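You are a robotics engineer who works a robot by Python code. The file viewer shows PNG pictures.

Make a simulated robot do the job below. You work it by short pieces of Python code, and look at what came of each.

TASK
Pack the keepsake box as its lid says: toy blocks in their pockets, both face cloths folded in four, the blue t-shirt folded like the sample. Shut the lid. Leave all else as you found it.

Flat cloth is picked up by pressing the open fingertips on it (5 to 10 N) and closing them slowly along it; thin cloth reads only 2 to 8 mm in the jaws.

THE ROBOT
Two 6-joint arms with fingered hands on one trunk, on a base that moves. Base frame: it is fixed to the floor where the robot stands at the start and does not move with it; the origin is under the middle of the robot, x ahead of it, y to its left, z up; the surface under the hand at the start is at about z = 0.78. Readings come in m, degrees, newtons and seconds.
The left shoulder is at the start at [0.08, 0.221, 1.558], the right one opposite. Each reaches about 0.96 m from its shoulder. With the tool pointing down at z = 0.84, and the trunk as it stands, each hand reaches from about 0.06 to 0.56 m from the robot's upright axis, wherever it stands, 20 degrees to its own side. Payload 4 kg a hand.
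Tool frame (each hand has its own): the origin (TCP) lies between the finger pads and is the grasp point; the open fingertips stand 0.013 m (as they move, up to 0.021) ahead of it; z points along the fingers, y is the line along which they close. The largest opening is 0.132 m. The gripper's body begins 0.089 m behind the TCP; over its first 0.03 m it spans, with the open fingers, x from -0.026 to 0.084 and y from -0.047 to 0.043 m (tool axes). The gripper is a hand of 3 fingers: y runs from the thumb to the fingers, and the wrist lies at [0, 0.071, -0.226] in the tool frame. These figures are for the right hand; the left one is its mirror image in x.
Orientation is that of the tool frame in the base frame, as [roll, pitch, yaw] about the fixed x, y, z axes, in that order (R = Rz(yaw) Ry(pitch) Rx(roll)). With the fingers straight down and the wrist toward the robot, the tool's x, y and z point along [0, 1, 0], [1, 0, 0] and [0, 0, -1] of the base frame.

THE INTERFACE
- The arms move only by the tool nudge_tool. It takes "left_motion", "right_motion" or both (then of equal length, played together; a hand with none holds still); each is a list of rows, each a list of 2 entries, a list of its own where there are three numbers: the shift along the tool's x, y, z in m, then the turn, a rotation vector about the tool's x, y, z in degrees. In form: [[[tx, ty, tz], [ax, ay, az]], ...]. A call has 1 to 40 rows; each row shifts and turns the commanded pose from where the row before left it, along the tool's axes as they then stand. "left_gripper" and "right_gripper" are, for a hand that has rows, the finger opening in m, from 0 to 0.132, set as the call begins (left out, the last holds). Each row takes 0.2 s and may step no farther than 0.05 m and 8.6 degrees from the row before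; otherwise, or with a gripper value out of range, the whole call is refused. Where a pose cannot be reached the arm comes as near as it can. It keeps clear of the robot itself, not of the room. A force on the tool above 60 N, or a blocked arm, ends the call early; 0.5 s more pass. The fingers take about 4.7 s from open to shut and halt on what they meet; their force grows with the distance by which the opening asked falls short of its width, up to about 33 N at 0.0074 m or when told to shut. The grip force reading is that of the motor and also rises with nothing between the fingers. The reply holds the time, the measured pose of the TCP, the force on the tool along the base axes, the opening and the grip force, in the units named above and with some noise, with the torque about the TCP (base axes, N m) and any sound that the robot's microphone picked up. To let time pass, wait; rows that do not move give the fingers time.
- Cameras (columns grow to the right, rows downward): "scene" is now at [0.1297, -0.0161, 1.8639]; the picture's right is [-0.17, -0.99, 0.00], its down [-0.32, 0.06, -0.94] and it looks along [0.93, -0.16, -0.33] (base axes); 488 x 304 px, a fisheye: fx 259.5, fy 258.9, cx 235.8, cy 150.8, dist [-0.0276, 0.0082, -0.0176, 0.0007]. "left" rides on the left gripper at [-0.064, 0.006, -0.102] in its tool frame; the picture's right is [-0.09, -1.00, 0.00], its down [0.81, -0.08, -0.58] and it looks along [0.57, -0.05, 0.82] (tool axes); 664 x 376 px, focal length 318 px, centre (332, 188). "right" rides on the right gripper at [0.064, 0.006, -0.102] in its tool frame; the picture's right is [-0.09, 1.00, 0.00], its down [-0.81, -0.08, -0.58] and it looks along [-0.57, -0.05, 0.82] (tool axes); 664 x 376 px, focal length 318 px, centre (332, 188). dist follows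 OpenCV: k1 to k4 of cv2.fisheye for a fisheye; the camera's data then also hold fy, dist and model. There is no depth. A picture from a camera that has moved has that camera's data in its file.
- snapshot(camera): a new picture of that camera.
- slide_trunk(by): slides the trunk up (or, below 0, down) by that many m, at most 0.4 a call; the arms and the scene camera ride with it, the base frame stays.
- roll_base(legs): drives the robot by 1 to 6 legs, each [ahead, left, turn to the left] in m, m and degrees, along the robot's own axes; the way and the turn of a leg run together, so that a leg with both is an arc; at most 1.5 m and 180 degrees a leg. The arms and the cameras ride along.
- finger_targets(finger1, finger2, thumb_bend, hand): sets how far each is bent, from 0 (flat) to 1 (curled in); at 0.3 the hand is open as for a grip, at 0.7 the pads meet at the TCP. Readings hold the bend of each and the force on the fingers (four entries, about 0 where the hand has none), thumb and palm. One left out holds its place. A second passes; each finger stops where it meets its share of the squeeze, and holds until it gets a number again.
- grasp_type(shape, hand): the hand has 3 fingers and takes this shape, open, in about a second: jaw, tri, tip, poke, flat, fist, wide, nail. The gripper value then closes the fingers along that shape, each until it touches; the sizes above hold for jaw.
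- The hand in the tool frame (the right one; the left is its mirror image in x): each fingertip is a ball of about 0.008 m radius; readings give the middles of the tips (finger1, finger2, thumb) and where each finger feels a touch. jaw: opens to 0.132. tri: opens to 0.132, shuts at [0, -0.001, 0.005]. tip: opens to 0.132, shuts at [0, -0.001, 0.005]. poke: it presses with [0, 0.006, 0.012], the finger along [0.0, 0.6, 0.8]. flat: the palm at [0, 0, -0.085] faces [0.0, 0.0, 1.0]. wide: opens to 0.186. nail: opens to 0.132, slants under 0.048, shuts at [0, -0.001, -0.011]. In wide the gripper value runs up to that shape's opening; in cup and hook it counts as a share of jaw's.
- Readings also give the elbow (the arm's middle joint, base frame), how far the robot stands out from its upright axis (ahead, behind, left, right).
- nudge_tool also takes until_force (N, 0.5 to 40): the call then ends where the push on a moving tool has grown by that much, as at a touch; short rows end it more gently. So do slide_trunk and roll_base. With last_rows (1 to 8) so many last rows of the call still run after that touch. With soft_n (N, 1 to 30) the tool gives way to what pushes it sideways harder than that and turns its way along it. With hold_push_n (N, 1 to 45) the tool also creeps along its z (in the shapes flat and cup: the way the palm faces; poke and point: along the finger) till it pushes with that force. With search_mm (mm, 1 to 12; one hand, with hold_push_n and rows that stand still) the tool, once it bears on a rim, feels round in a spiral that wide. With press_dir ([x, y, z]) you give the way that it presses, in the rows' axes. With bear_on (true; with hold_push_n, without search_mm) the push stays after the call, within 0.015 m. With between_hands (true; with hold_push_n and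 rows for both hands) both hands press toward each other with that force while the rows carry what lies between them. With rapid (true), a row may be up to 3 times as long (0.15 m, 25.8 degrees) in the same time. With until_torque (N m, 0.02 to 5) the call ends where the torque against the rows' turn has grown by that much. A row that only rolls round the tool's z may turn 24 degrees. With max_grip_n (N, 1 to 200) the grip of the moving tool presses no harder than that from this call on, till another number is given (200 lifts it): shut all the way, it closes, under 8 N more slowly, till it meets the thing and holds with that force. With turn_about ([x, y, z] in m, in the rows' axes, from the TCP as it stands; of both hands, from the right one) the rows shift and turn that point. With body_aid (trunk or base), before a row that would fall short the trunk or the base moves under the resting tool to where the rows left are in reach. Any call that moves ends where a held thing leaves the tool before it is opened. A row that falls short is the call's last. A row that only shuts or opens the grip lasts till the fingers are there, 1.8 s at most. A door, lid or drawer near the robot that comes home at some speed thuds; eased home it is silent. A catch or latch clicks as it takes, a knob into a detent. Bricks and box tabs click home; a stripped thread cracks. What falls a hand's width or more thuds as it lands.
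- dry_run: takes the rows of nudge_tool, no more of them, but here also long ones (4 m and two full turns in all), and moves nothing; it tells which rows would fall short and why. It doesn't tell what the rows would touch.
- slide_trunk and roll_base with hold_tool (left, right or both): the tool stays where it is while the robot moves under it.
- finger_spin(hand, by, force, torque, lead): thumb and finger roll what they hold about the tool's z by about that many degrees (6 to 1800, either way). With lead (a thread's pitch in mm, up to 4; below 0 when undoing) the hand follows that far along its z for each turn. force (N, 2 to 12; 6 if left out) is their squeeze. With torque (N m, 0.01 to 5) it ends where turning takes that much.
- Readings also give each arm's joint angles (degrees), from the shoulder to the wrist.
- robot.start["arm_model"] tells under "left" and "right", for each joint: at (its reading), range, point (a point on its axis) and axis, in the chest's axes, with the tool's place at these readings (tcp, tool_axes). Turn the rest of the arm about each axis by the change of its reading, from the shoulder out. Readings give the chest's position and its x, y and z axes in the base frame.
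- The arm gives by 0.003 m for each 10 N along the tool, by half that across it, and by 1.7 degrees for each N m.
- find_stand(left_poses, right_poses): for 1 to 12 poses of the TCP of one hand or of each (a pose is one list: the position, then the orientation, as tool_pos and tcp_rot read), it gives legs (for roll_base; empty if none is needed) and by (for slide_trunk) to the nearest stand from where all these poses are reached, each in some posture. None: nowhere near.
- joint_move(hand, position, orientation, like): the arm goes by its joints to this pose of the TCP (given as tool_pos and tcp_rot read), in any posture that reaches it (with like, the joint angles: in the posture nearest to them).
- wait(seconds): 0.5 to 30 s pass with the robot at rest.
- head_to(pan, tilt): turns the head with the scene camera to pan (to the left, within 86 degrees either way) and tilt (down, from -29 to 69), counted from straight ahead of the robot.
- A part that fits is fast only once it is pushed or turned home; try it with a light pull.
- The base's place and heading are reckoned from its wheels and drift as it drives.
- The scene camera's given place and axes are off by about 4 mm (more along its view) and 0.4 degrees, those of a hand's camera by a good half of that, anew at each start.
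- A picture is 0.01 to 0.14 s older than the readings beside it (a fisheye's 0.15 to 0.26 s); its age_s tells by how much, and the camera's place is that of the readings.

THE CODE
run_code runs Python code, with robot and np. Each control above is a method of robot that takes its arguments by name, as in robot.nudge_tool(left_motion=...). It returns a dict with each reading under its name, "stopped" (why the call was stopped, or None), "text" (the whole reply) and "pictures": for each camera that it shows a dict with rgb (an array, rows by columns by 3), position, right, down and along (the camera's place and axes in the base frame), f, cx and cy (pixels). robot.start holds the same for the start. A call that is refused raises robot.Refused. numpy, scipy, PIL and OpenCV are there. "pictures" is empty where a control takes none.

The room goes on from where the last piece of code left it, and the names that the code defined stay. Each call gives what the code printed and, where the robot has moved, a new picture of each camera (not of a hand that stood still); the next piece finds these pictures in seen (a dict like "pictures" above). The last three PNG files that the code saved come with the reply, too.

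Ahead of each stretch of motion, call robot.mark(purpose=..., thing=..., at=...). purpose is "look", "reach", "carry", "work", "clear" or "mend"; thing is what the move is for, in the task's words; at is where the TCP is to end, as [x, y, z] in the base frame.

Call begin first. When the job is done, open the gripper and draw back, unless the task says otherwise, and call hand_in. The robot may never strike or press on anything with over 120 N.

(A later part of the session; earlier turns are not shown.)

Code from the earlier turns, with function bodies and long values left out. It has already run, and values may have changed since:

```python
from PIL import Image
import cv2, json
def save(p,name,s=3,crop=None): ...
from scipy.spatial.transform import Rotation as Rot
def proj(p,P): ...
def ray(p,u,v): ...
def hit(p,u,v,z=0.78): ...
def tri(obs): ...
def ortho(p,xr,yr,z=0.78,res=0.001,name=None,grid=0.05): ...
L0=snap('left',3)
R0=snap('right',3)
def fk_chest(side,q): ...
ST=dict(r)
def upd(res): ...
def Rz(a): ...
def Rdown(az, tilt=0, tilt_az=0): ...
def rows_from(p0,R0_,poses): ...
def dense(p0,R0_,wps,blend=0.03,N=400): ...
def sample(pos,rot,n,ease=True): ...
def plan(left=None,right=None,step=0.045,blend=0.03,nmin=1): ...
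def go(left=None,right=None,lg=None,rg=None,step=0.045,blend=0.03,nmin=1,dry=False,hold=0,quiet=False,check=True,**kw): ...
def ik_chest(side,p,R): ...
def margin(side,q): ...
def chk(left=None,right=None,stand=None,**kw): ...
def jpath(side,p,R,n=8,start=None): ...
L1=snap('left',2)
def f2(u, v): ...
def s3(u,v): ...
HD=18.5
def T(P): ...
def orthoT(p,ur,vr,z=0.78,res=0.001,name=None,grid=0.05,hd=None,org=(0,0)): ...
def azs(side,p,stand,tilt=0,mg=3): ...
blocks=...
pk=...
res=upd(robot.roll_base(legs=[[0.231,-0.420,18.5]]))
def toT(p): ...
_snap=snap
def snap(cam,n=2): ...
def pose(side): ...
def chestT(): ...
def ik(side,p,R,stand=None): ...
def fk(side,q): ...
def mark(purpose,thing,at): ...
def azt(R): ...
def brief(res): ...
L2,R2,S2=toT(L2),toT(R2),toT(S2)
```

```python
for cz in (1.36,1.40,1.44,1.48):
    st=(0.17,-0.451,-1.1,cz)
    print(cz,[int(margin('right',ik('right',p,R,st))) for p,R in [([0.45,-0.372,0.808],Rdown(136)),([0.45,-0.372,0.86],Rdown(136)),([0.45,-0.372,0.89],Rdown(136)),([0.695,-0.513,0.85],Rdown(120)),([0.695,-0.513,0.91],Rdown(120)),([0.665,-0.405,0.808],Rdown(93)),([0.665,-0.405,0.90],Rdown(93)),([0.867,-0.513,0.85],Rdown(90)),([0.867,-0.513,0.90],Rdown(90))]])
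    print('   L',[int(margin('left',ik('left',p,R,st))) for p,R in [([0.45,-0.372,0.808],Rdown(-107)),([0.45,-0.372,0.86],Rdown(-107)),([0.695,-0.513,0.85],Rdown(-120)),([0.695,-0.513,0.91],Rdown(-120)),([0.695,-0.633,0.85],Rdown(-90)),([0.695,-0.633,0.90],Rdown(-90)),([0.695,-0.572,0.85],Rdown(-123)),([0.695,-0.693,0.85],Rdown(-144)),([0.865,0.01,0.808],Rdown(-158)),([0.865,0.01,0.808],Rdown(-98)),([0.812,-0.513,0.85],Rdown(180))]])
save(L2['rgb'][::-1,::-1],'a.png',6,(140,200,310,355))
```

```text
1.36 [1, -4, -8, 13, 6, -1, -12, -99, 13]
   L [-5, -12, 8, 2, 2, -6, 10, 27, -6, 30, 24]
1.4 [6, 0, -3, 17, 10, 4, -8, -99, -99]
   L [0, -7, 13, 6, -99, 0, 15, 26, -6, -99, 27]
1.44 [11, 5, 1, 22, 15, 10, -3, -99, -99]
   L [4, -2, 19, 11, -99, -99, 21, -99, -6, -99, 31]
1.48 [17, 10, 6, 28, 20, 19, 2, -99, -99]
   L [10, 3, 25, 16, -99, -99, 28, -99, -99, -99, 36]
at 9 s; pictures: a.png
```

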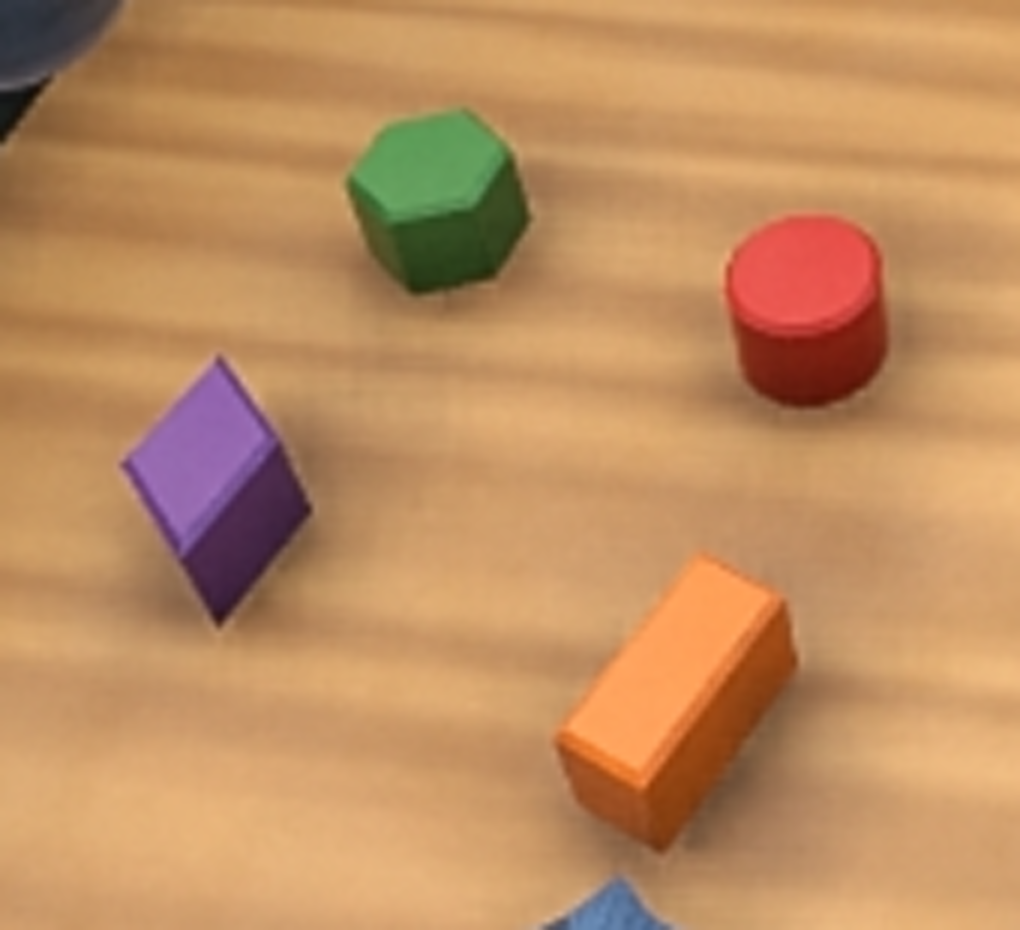

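```python
def margin2(side,q):
    if q is None: return -99
    return min(margin(side,q),q[3]-22)
jobs={'yellow':('right',(0.45,-0.372),[136],(0.695,-0.513),[120]),
 'blue':('right',(0.665,-0.405),[93,183],(0.867,-0.513),[90]),
 'orange':('left',(0.738,-0.082),[-114],(0.695,-0.633),[-90]),
 'purple':('left',(0.775,0.028),[-102,-155],(0.695,-0.572),[-117,-63]),
 'red':('left',(0.835,-0.085),[-120],(0.757,-0.513),[-180]),
 'green':('left',(0.865,0.01),[-98,-158],(0.812,-0.513),[-180]),
 'teal':('left',(0.485,0.083),[-60,-96],(0.695,-0.693),[-144,-72])}
for cz in (1.30,1.36,1.42,1.47):
    st=(0.17,-0.451,-1.1,cz); print(cz)
    for k,(side,b,ga,pp,pa) in jobs.items():
        out=[]
        for g in ga:
          for a in pa:
            best=[]
            for ty in (0,-8,8,-15,15,-20,20):
              for tx in (0,-6,6):
                G=Rot.from_euler('yx',[ty,tx],degrees=True)
                m=min(margin2(side,ik(side,[*p,z],Rdown(az)*G,st)) for p,az,zs in((b,g,(0.805,0.86)),(pp,a,(0.85,0.895))) for z in zs)
                best.append((min(m,6)-0.05*abs(ty)-0.2*abs(tx),int(m),ty,tx))
            out.append((g,a)+max(best)[1:])
        print('  ',k,out)
```

```text
1.3
   yellow [(136, 120, 1, -20, 0)]
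   blue [(93, 90, -6, -20, 0), (183, 90, 5, 0, 0)]
   orange [(-114, -90, -9, 20, 0)]
   purple [(-102, -117, 5, 20, 0), (-102, -63, -21, 20, -6), (-155, -117, -6, 0, 0), (-155, -63, -21, 20, -6)]
   red [(-120, -180, 20, 0, 0)]
   green [(-98, -180, 19, 0, 0), (-158, -180, -3, -20, 6)]
   teal [(-60, -144, 7, 0, 0), (-60, -72, -9, 20, 0), (-96, -144, 14, 0, 0), (-96, -72, -9, 20, 0)]
1.36
   yellow [(136, 120, 8, -20, 0)]
   blue [(93, 90, 1, -20, -6), (183, 90, 13, -8, 0)]
   orange [(-114, -90, -1, 20, -6)]
   purple [(-102, -117, 5, 8, 0), (-102, -63, -14, 20, -6), (-155, -117, 0, 20, 6), (-155, -63, -14, 20, -6)]
   red [(-120, -180, 23, 0, 0)]
   green [(-98, -180, 8, 0, 0), (-158, -180, 1, -20, 6)]
   teal [(-60, -144, 15, 0, 0), (-60, -72, -2, 20, -6), (-96, -144, 19, 0, 0), (-96, -72, -2, 20, -6)]
1.42
   yellow [(136, 120, 7, -8, 0)]
   blue [(93, 90, 6, -20, 0), (183, 90, 12, -15, 0)]
   orange [(-114, -90, 4, 20, 0)]
   purple [(-102, -117, 9, 0, 0), (-102, -63, -8, 0, 0), (-155, -117, 5, 20, 6), (-155, -63, -8, 0, 0)]
   red [(-120, -180, 26, 0, 0)]
   green [(-98, -180, 17, 15, 0), (-158, -180, 8, -20, 6)]
   teal [(-60, -144, 19, 8, 0), (-60, -72, -99, 0, 0), (-96, -144, 19, 8, 0), (-96, -72, -99, 0, 0)]
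1.47
   yellow [(136, 120, 9, 0, 0)]
   blue [(93, 90, 8, -20, -6), (183, 90, 8, -20, -6)]
   orange [(-114, -90, 6, 15, -6)]
   purple [(-102, -117, 16, 0, 0), (-102, -63, 1, 20, -6), (-155, -117, 6, 20, 0), (-155, -63, 1, 20, -6)]
   red [(-120, -180, 10, 0, 0)]
   green [(-98, -180, -1, 20, 6), (-158, -180, -99, 0, 0)]
   teal [(-60, -144, 15, 15, 0), (-60, -72, -99, 0, 0), (-96, -144, 15, 15, 0), (-96, -72, -99, 0, 0)]
at 9 s; pictures: none, as the robot has not moved
```

```python
mark("reach","toy blocks",[0.637,-0.649,0.953])
res=upd(robot.slide_trunk(by=-0.138)); brief(res)
L3=snap('left',3);R3=snap('right',3);S3=snap('scene',8)
ortho(R3,(0.64,0.92),(-0.80,-0.44),0.832,res=0.0003,name='a.png',grid=0.02);
ortho(L3,(0.68,0.92),(-0.14,0.1),0.81,res=0.0003,name='b.png',grid=0.02);
ortho(L2,(0.68,0.92),(-0.14,0.1),0.81,res=0.0003,name='c.png',grid=0.02);
```

```text
t=10.9 stopped=None chest [ 0.169 -0.45   1.42 ]
 L pos [ 0.6439 -0.1891  0.9546] az,tilt (-90.8, 14.9) F [-0.  -0.1 -0.1] open 0.1319 grip 0.1 q [-3.9, -3.5, 0.0, 122.1, -42.2, -102.7, -96.1]
 R pos [ 0.6367 -0.6485  0.9546] az,tilt (88.9, 22.1) F [-0.9 -0.3 -0.8] open 0.1319 grip 0.1 q [-18.3, -5.7, 0.0, 122.7, -46.5, -105.0, -81.1]
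at 11 s; pictures: scene, right, left, a.png, b.png, c.png
```

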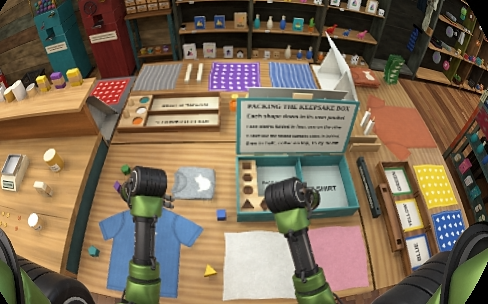

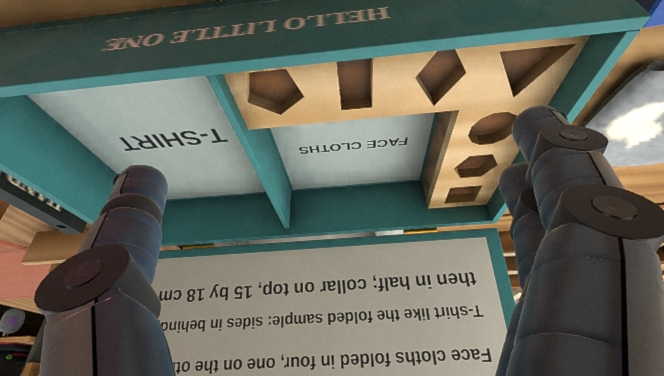

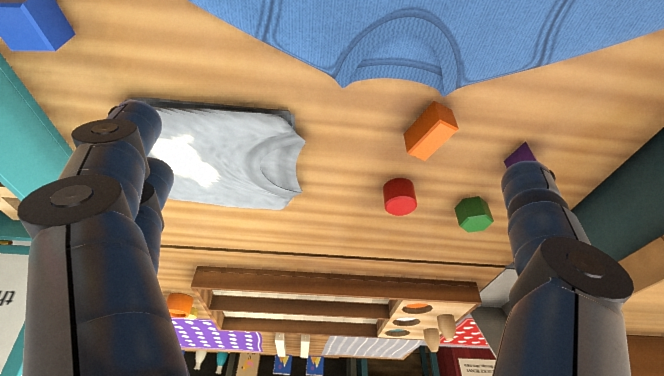

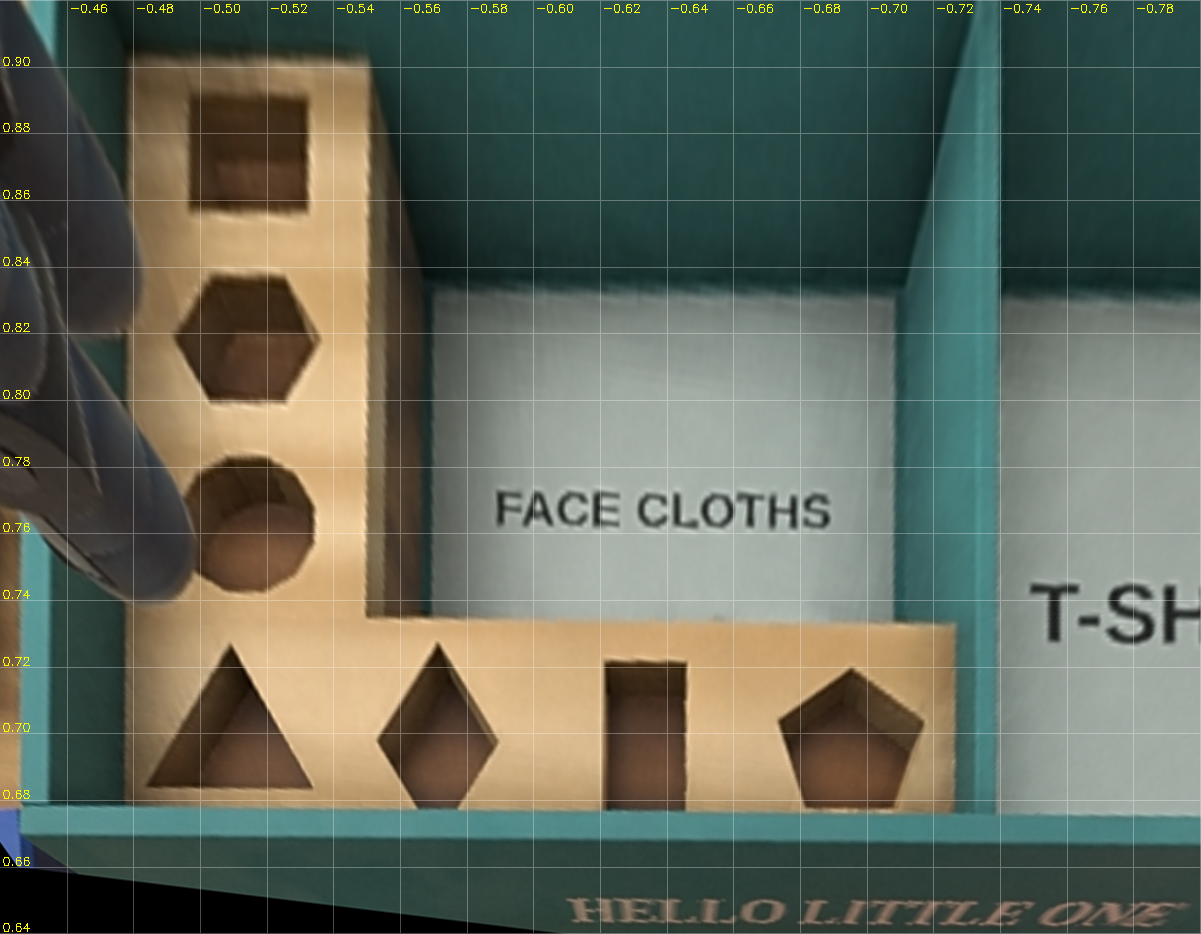

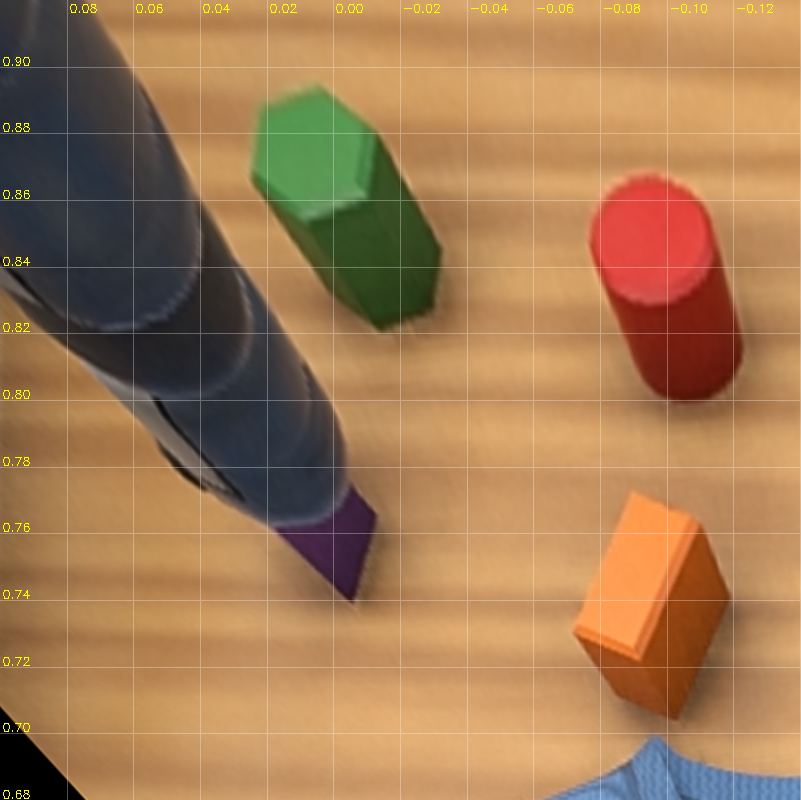

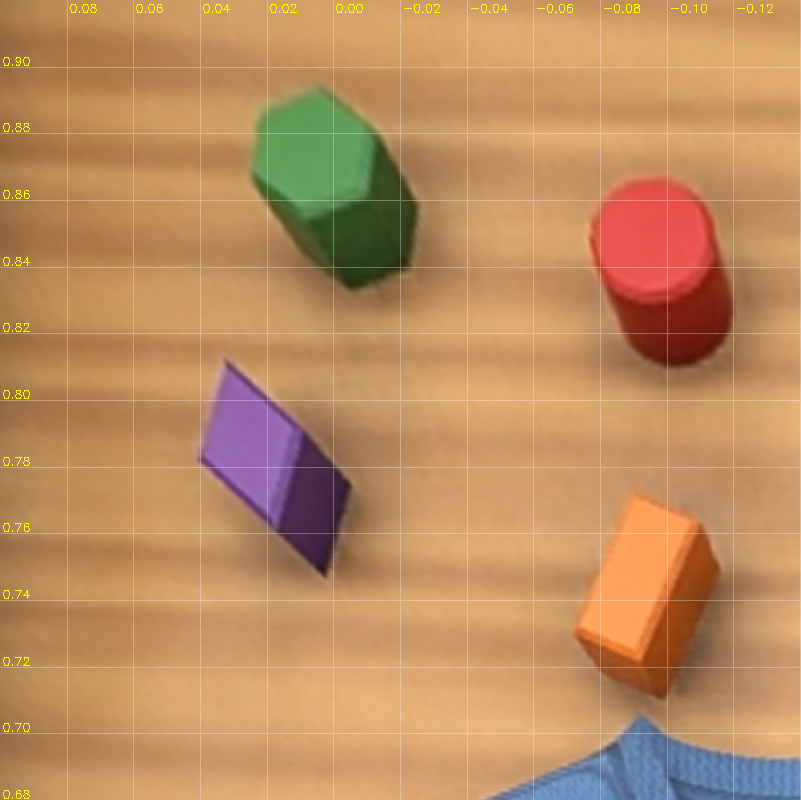

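```python
from scipy.optimize import least_squares
from scipy.ndimage import map_coordinates, gaussian_filter
from scipy.spatial import ConvexHull
def ngon(n,R): a=np.arange(n)*2*np.pi/n; return np.c_[R*np.cos(a),R*np.sin(a)]
def rectp(a,b): return np.array([[a,b],[-a,b],[-a,-b],[a,-b]])/2
def rhomb(a,b): return np.array([[a,0],[0,b],[-a,0],[0,-b]])/2
PSH={'tri':ngon(3,0.028),'rh':rhomb(0.0566,0.035),'rect':rectp(0.0473,0.0239),'pent':ngon(5,0.0225),'circ':ngon(12,0.0203),'hex':Rz(30).apply(np.c_[ngon(6,0.0212),np.zeros(6)])[:,:2],'sq':rectp(0.0347,0.0347)}
PK={'tri':[0.6945,-0.5115],'rh':[0.694,-0.573],'rect':[0.6935,-0.634],'pent':[0.693,-0.694],'circ':[0.757,-0.5155],'hex':[0.811,-0.5155],'sq':[0.866,-0.5155]}
def samp(img,uv):
    return np.stack([map_coordinates(img[...,c],[uv[...,1],uv[...,0]],order=1,mode='nearest') for c in range(img.shape[2])],-1)
def place(V,x,y,yaw,z,s=1):
    return Rz(yaw).apply(np.c_[V*s,np.zeros(len(V))])+[x,y,z]
def edge_pts(p,uvpoly,score,rng=4,per=3.0,trim=0.12):
    img=gaussian_filter(p['rgb'].astype(float),(0.6,0.6,0)); c=uvpoly.mean(0); out=[]
    H,W=img.shape[:2]
    for i in range(len(uvpoly)):
        a,b=uvpoly[i],uvpoly[(i+1)%len(uvpoly)]; L=np.linalg.norm(b-a)
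        if L<1.5: continue
        n=np.array([(b-a)[1],-(b-a)[0]])/L
        if n@(a-c)<0: n=-n
        k=max(1,int(L/per))
        for t in (np.linspace(trim,1-trim,k) if k>1 else [0.5]):
            q=a+t*(b-a)
            if not(rng+1<q[0]<W-rng-2 and rng+1<q[1]<H-rng-2): continue
            s=np.arange(-rng,rng+.01,0.25)
            cin=samp(img,q+(s[:,None]-0.9)*n); cout=samp(img,q+(s[:,None]+0.9)*n)
            g=score(cin,cout); j=int(np.argmax(g))
            if g[j]<=0 or j in(0,len(s)-1): continue
            d=(g[j-1]-g[j+1])/(2*(g[j-1]-2*g[j]+g[j+1])+1e-9)
            out.append(q+(s[j]+0.25*np.clip(d,-1,1))*n)
    return np.array(out).reshape(-1,2)
def pdist(uvpoly,pts):
    c=uvpoly.mean(0); a=uvpoly; b=np.roll(uvpoly,-1,0); e=b-a; L=np.linalg.norm(e,axis=1); ok=L>1e-6
    n=np.c_[e[:,1],-e[:,0]][ok]/L[ok,None]; a=a[ok]; n*=np.sign(((a-c)*n).sum(1))[:,None]
    return (pts@n.T-(a*n).sum(1)).max(1)
def pocket_score(ci,co):
    wood=(co[:,0]>co[:,2]*1.15)&(co[:,0]>co[:,1]*1.05)&(co[:,1]>co[:,0]*0.55)&(co[:,2]>co[:,0]*0.25)&(ci[:,0]>ci[:,1])&(ci[:,0]>ci[:,2]*1.15)
    return np.where(wood,(co-ci).mean(1)-10,-1)
def fit_pocket(p,k,z,xy=None,yaw=-0.3,free_s=True,rngs=(7,4,2.5)):
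    x=np.array([*(PK[k] if xy is None else xy),yaw,1.0])
    for rng in rngs:
        pts=edge_pts(p,proj(p,place(PSH[k],x[0],x[1],x[2],z,x[3])),pocket_score,rng)
        if len(pts)<8: return None
        f=lambda x:np.r_[pdist(proj(p,place(PSH[k],x[0],x[1],x[2],z,x[3])),pts),(x[3]-1)*(10 if free_s else 1000),(x[2]-yaw)*0.3]
        s=least_squares(f,x,loss='soft_l1',f_scale=0.4,x_scale=[1e-3,1e-3,1,0.02]); x=s.x
    return x,pts,float(np.median(np.abs(s.fun[:-2])))
def overlay(p,polys,pts=(),name='a.png',s=3,flip=True,pad=40,crop=True):
    im=cv2.resize(p['rgb'],None,fx=s,fy=s,interpolation=cv2.INTER_CUBIC).copy()
    for P in polys: cv2.polylines(im,[np.round(((P+.5)*s-.5)*16).astype(np.int32)],True,(0,255,255),1,cv2.LINE_AA,4)
    for Q in pts:
        for q in Q: cv2.circle(im,tuple(np.round((q+.5)*s-.5).astype(int)),1,(255,0,255),-1)
    if crop:
        A=np.vstack(polys); lo=np.maximum(A.min(0)-pad,0)*s; hi=(A.max(0)+pad)*s
        im=im[int(lo[1]):int(hi[1]),int(lo[0]):int(hi[0])]
    Image.fromarray(im[::-1,::-1] if flip else im).save(name)
for nm,p in(('R2',R2),('R3',R3),('L2',L2)):
    polys=[];pts=[]
    for k in PK:
        f=fit_pocket(p,k,0.837)
        if f: print(nm,k,f[0].round(4),len(f[1]),round(f[2],2)); polys.append(proj(p,place(PSH[k],*f[0][:3],0.837,f[0][3])));pts.append(f[1])
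    if polys: overlay(p,polys,pts,nm+'.png')
```

```text
R2 rect [ 0.6934 -0.6329 -0.362   0.9992] 12 0.09
R2 pent [ 0.6929 -0.6936 -0.396   1.    ] 17 0.02
R2 circ [ 0.7569 -0.5163 -0.0044  0.9983] 31 0.14
R2 hex [ 0.8113 -0.5165 -0.4063  1.0073] 29 0.09
R2 sq [ 0.8658 -0.5169 -0.535   1.    ] 28 0.1
R3 tri [ 0.6942 -0.5122 -0.3927  1.0113] 67 0.12
R3 rh [ 0.6936 -0.573  -0.4246  1.0235] 47 0.06
R3 rect [ 0.693  -0.6335 -0.6522  1.0069] 45 0.15
R3 pent [ 0.6925 -0.6935 -0.7174  0.9963] 51 0.22
R3 circ [ 0.757  -0.5172 -0.1396  0.9965] 31 0.22
R3 hex [ 0.8112 -0.5174 -0.3842  1.0084] 31 0.08
R3 sq [ 0.8655 -0.5177 -0.5594  0.9977] 30 0.08
L2 tri [ 0.6917 -0.5037 -0.0325  1.    ] 12 0.08
L2 circ [ 0.7543 -0.5087 -0.6163  0.9857] 26 0.19
L2 hex [ 0.808  -0.5091 -0.2427  0.9963] 26 0.08
L2 sq [ 0.8675 -0.5211  3.6727  1.2863] 15 0.09
at 11 s; pictures: R2.png, R3.png, L2.png
```

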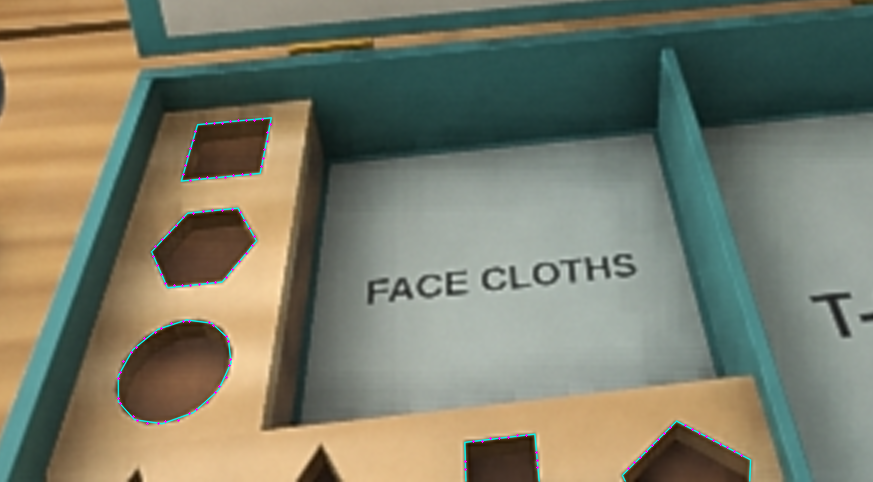

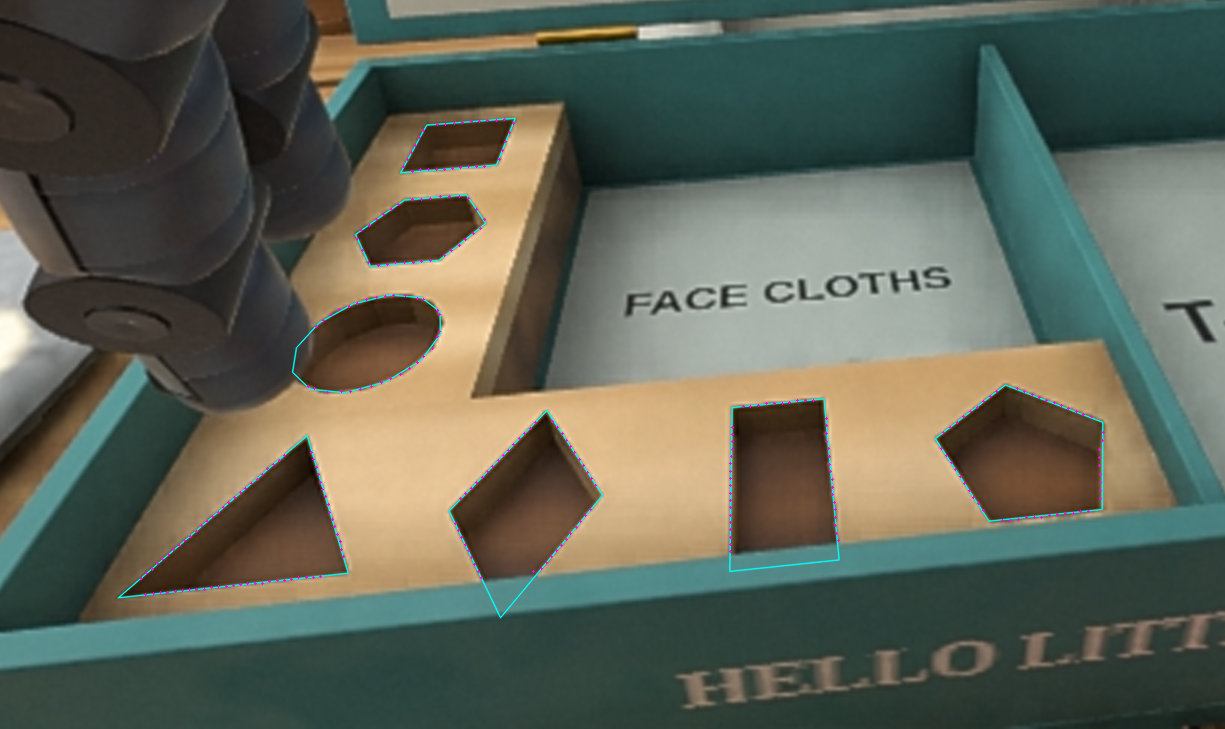

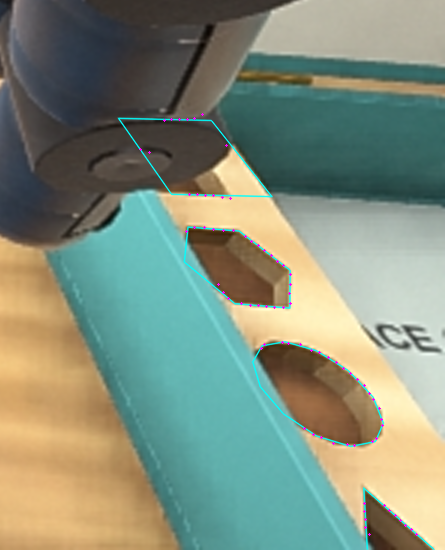

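```python
def G(az,ty=0,tx=0): return Rdown(az)*Rot.from_euler('yx',[ty,tx],degrees=True)
Lw=[([0.80,-0.06,0.93],G(-95,15)),([0.872,0.006,0.868],G(-98,15))]
Rw=[([0.56,-0.50,0.925],G(118,-18)),([0.456,-0.378,0.865],G(136,-10))]
chk(Lw,Rw,blend=0.06)
go(Lw,Rw,blend=0.06,dry=True);
```

```text
left margins [14, 18, 22, 26, 31, 36, 43, 49, 52] end [  18.   34.    0.   54.  -34.  -62. -101.]
right margins [10, 11, 12, 13, 12, 10, 9, 9, 9] end [ -67.   -6.    0.  109.  -42. -106.  -77.]
9 rows: every row is in reach
left fingertips at the last pose, as now bent (base frame): [[0.829, 0.208, 0.859], [0.852, 0.212, 0.865], [0.813, 0.357, 0.863]]
right fingertips at the last pose, as now bent (base frame): [[0.481, -0.192, 0.857], [0.491, -0.17, 0.861], [0.621, -0.245, 0.86]]
at 11 s; pictures: scene
```

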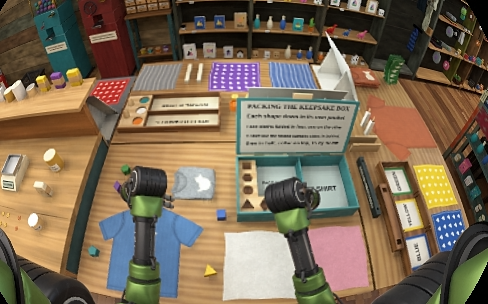

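```python
mark("reach","yellow triangle block",[0.456,-0.378,0.865])
go(Lw,Rw,blend=0.06,lg=0.058,rg=0.06)
L4=snap('left',3);R4=snap('right',3);S4=snap('scene',6)
print(ST['left_fingertips'],ST['right_fingertips'])
save(L4['rgb'][::-1,::-1],'a.png',2);save(R4['rgb'][::-1,::-1],'b.png',2); save(S4,'c.png',3)
```

```text
t=14.0 stopped=None chest [ 0.17  -0.449  1.42 ]
 L pos [0.8731 0.0063 0.8669] az,tilt (-98.1, 15.1) F [ 0.1 -0.6 -0.5] open 0.0572 grip 0.0 q [18.5, 33.3, 0.0, 56.3, -33.7, -62.4, -101.4]
 R pos [ 0.4566 -0.378   0.8637] az,tilt (136.0, 9.9) F [-0.  -0.9  0.4] open 0.0595 grip 0.1 q [-68.0, -5.7, 0.0, 109.3, -42.5, -106.4, -76.8]
[[-0.0116, 0.0373, 0.0049], [0.0114, 0.0367, 0.0052], [0.0002, -0.0379, 0.0041]] [[0.0122, 0.038, 0.005], [-0.0124, 0.0376, 0.0045], [-0.0004, -0.0391, 0.004]]
at 14 s; pictures: scene, right, left, a.png, b.png, c.png
```

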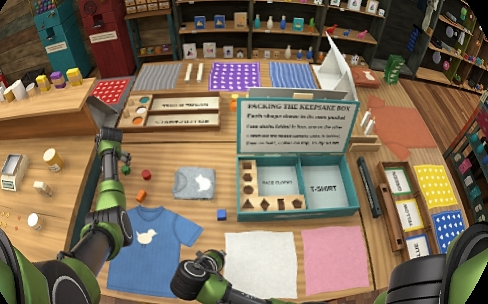

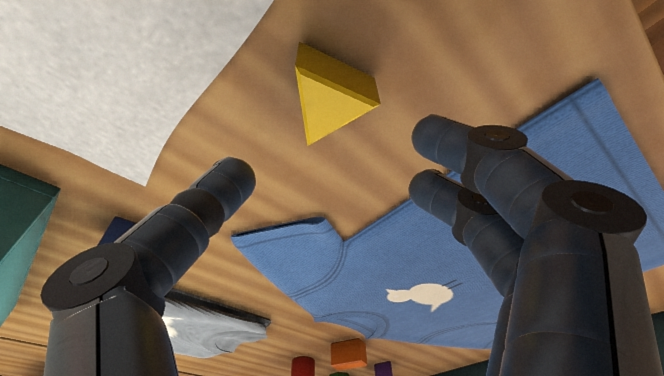

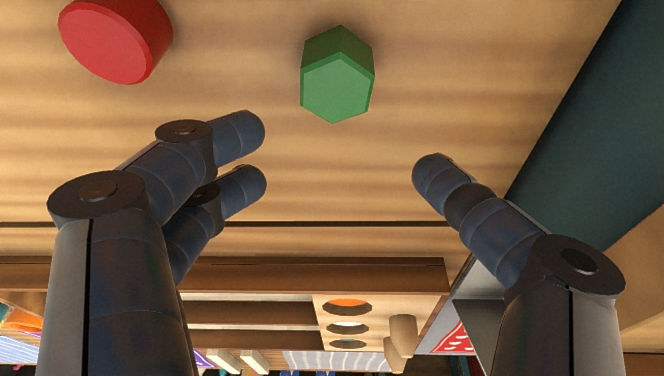

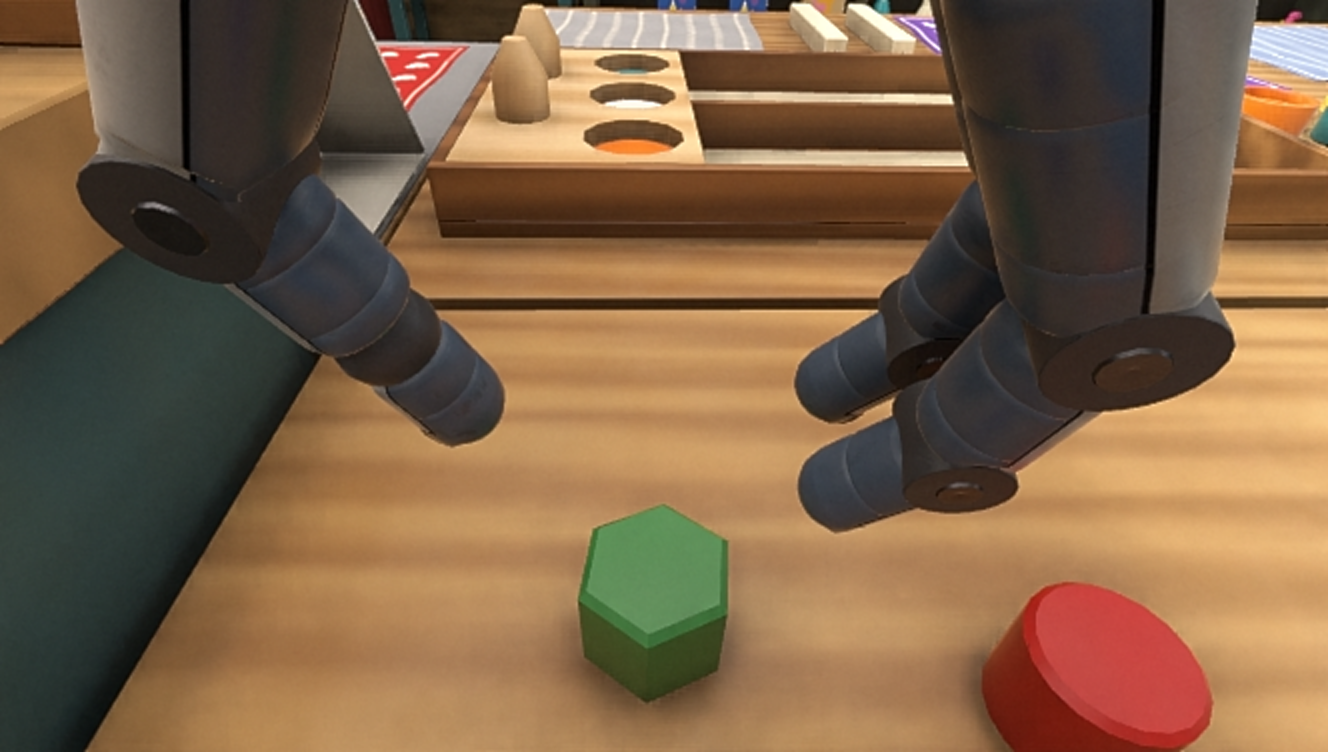

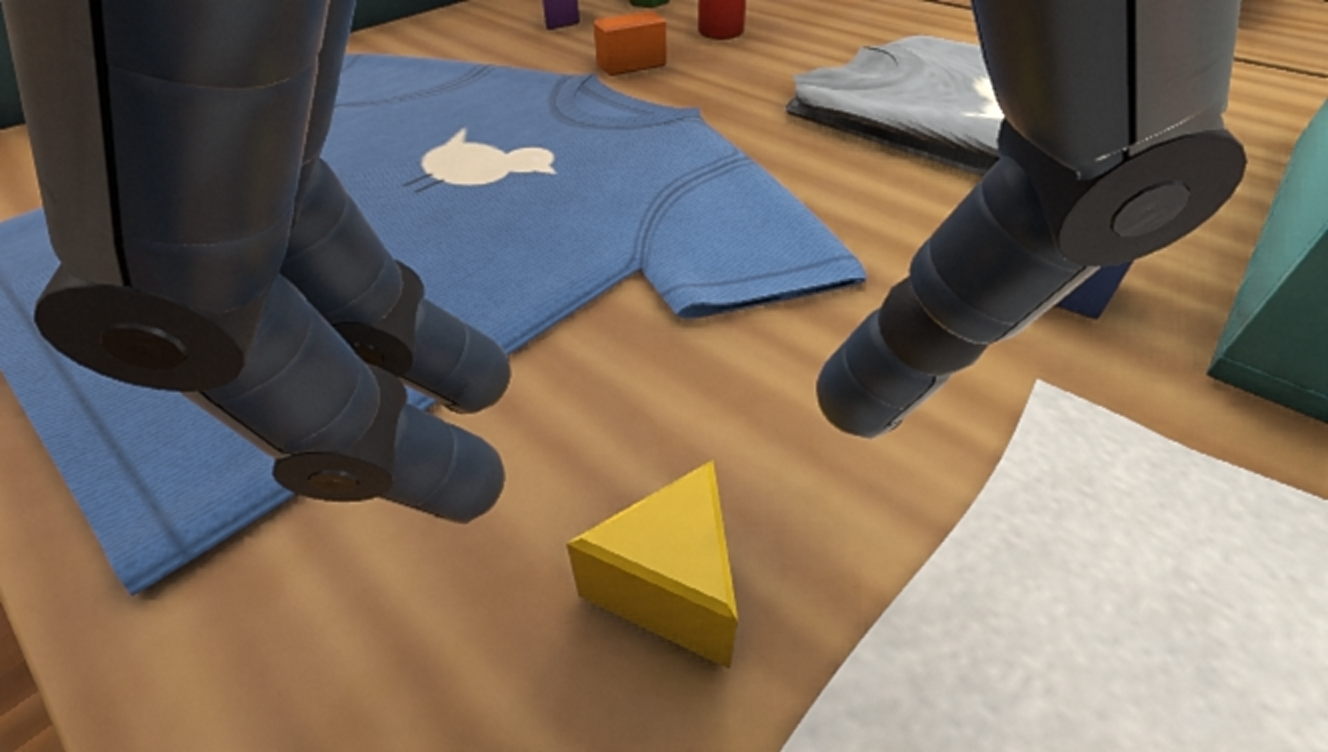

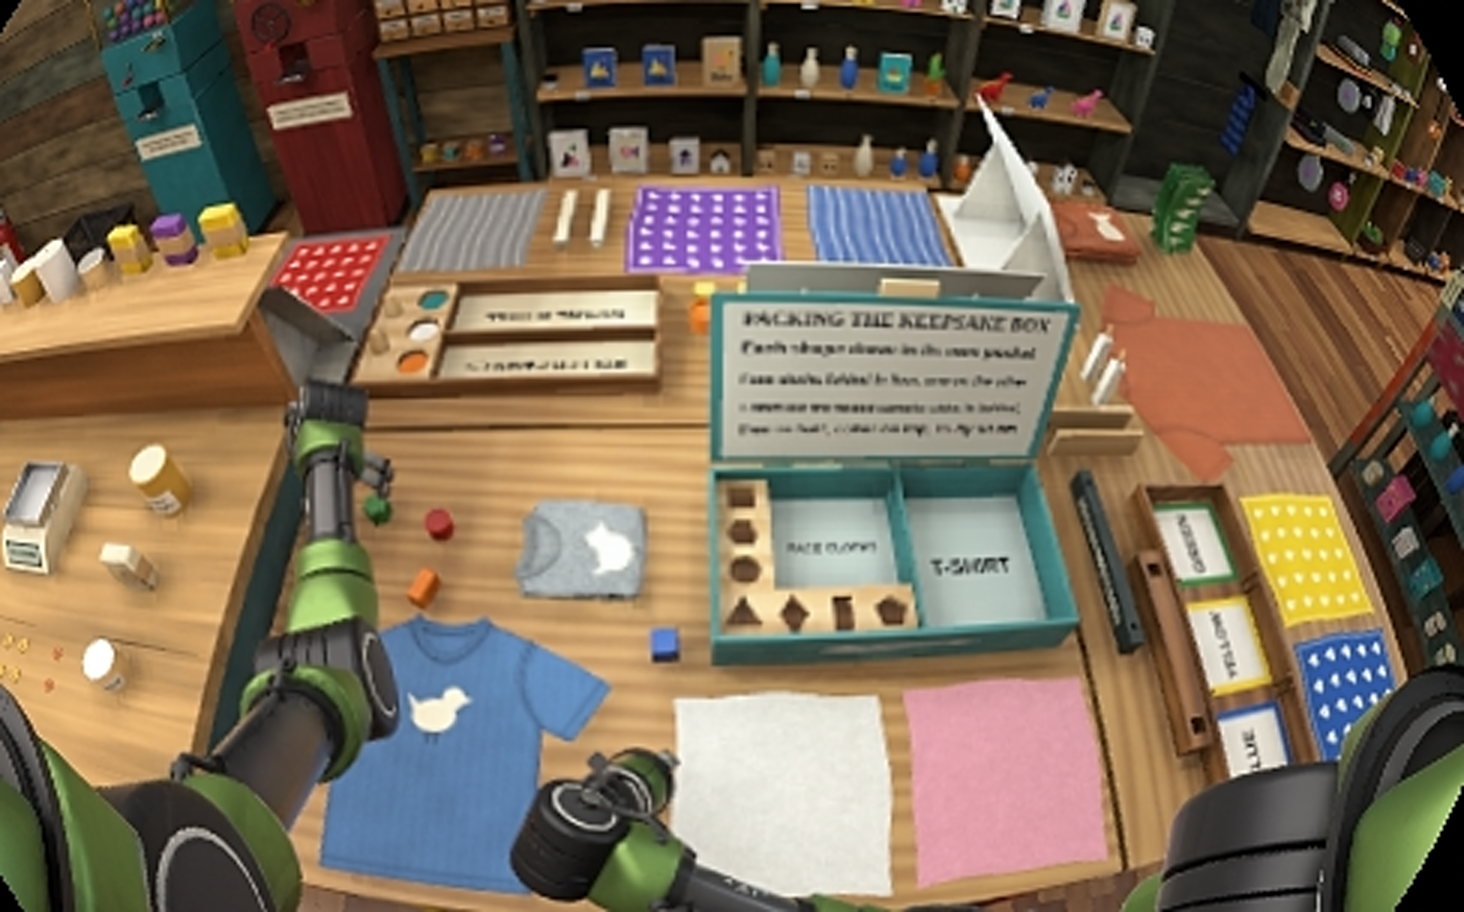

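```python
def intool(p,u,v,x):
    P,R=p['tool']; o=R.inv().apply(p['position']-P); d=R.inv().apply(ray(p,u,v)); return (o+d*(x-o[0])/d[0]).round(4)
print('right, 0.06:',{k:intool(R4,*f2(u,v),x) for k,(u,v,x) in {'tip1':(462,477,0.012),'dipcap':(330,478,0.0215),'pipcap':(143,348,0.0235),'tip2':(470,375,-0.012),'thumbtip':(858,395,0),'thumbdip':(930,325,0),'thumbcap':(1151,207,0.0125)}.items()})
print('right, open:',{k:intool(R3,*f2(u,v),x) for k,(u,v,x) in {'tip1':(250,490,0.012),'dipcap':(183,483,0.0215),'pipcap':(99,337,0.0235),'thumbtip':(1048,372,0),'thumbdip':(1062,322,0),'thumbcap':(1162,206,0.0125)}.items()})
BSH={'yellow':ngon(3,0.0245),'purple':rhomb(0.052,0.031),'orange':rectp(0.044,0.020),'teal':ngon(5,0.0203),'red':ngon(24,0.018),'green':ngon(6,0.0195),'blue':rectp(0.031,0.031)}
BH=0.028; CH=0.0015
def inset(V,d):
    a=V;b=np.roll(V,-1,0);e=b-a;n=np.c_[e[:,1],-e[:,0]];n/=np.linalg.norm(n,axis=1)[:,None]; ap=np.abs((a*n).sum(1)).min()
    if len(V)==4 and abs(V[0,1])>1e-6: return V-np.sign(V)*d
    return V*(ap-d)/ap
def prism(k,s=1,h=None):
    h=h or BH; V=BSH[k]*s; Vi=inset(V,CH)
    return np.vstack([np.c_[W,np.full(len(W),z)] for W,z in((Vi,0),(V,-CH),(V,-h+CH),(Vi,-h))])
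def sil(p,P3):
    uv=proj(p,P3); return uv[ConvexHull(uv).vertices]
def blockness(k,c):
    r,g,b=c[...,0]+1,c[...,1]+1,c[...,2]+1; t=r+g+b
    return {'yellow':(g-b)/t*3,'green':(g-r)/t*3,'teal':(g+b-2*r)/t*1.5,'blue':(b-r)/t*3,'purple':(b-g)/t*3,'red':(r-2*g)/t*1.5,'orange':(r-2*b)/t*3}[k]
def block_score(k):
    def sc(ci,co):
        return np.where(blockness(k,ci)-blockness(k,co)>0.05,np.linalg.norm(ci-co,axis=1)*0.002+(blockness(k,ci)-blockness(k,co))*np.minimum(ci.sum(1),co.sum(1))/300,-1)
    return sc
def fit_block(p,k,x0,ztop,free=(),rngs=(10,5,3),mask=None):
    x=np.array([*x0,ztop,1.0,BH]); xi=x.copy()
    mk=lambda x:Rz(x[2]).apply(prism(k,x[4],x[5]))+[x[0],x[1],x[3]]
    w=np.array([0,0,0.02 if k!='red' else 10,1 if 'z' in free else 1e5,1 if 's' in free else 1e4,1 if 'h' in free else 1e5])
    for rng in rngs:
        pts=edge_pts(p,sil(p,mk(x)),block_score(k),rng)
        if mask is not None: pts=pts[mask(pts)]
        if len(pts)<8: return None
        s=least_squares(lambda x:np.r_[pdist(sil(p,mk(x)),pts),(x-xi)*w],x,loss='soft_l1',f_scale=0.4,x_scale=[1e-3,1e-3,1,1e-3,0.02,1e-3]); x=s.x
    return x,pts,float(np.median(np.abs(s.fun[:-6]))),sil(p,mk(x))
f=fit_block(R4,'yellow',[0.456,-0.380,136],0.812,('s','h')); print(f[0].round(4),f[2]); overlay(R4,[f[3]],[f[1]],'a.png',5)
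B={'green':[0.874,0.006,-8],'red':[0.848,-0.095,0],'orange':[0.747,-0.091,-24],'purple':[0.786,0.025,17]}
for nm,p in (('L2',L2),('L3',L3),('L4',L4)):
    fs=[]
    for k in B:
        f=fit_block(p,k,B[k],0.8105,('s','h'),rngs=(8,4,2.5) if nm=='L4' else (4,2.5))
        if f: print(nm,k,f[0].round(4),len(f[1]),round(f[2],2)); fs.append(f)
    if nm!='L3': overlay(p,[f[3] for f in fs],[f[1] for f in fs],nm+'.png',4)
```

```text
right, 0.06: {'tip1': array([ 0.012 ,  0.0356, -0.0022]), 'dipcap': array([ 0.0215,  0.0468, -0.0236]), 'pipcap': array([ 0.0235,  0.0498, -0.0553]), 'tip2': array([-0.012 ,  0.037 ,  0.0012]), 'thumbtip': array([ 0.    , -0.0379,  0.001 ]), 'thumbdip': array([ 0.    , -0.045 , -0.0194]), 'thumbcap': array([ 0.0125, -0.0538, -0.0541])}
right, open: {'tip1': array([ 0.012 ,  0.0702, -0.0035]), 'dipcap': array([ 0.0215,  0.0649, -0.0252]), 'pipcap': array([ 0.0235,  0.0524, -0.057 ]), 'thumbtip': array([ 0.    , -0.0744, -0.0017]), 'thumbdip': array([ 0.    , -0.0688, -0.0173]), 'thumbcap': array([ 0.0125, -0.0549, -0.054 ])}
[ 4.611000e-01 -3.760000e-01  1.344096e+02  8.120000e-01  1.087200e+00
  3.300000e-02] 0.19091605696121405
L2 green [ 8.7500e-01  6.9000e-03 -8.0507e+00  8.1050e-01  1.0080e+00  3.1200e-02] 28 0.08
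L2 red [ 0.849  -0.0953 -0.      0.8105  1.0289  0.0309] 32 0.12
L2 orange [  0.749   -0.0898 -23.7753   0.8105   1.0441   0.035 ] 43 0.13
L2 purple [ 0.7877  0.0256 16.5716  0.8105  1.0301  0.0307] 35 0.09
L3 green [ 8.7490e-01  7.0000e-03 -7.7854e+00  8.1050e-01  1.0131e+00  3.0900e-02] 35 0.12
L3 red [ 8.4940e-01 -9.5000e-02 -1.0000e-04  8.1050e-01  1.0234e+00  3.1100e-02] 36 0.07
L3 orange [  0.7487  -0.09   -23.9327   0.8105   1.0527   0.0325] 55 0.18
L3 purple [ 0.7894  0.0269 16.314   0.8105  1.0402  0.0323] 24 0.15
L4 green [ 8.7600e-01  7.6000e-03 -7.9942e+00  8.1050e-01  1.0473e+00  3.1300e-02] 91 0.09
L4 red [ 8.5000e-01 -9.5300e-02  4.0000e-04  8.1050e-01  1.0503e+00  3.1300e-02] 66 0.11
at 14 s; pictures: a.png, L2.png, L4.png
```

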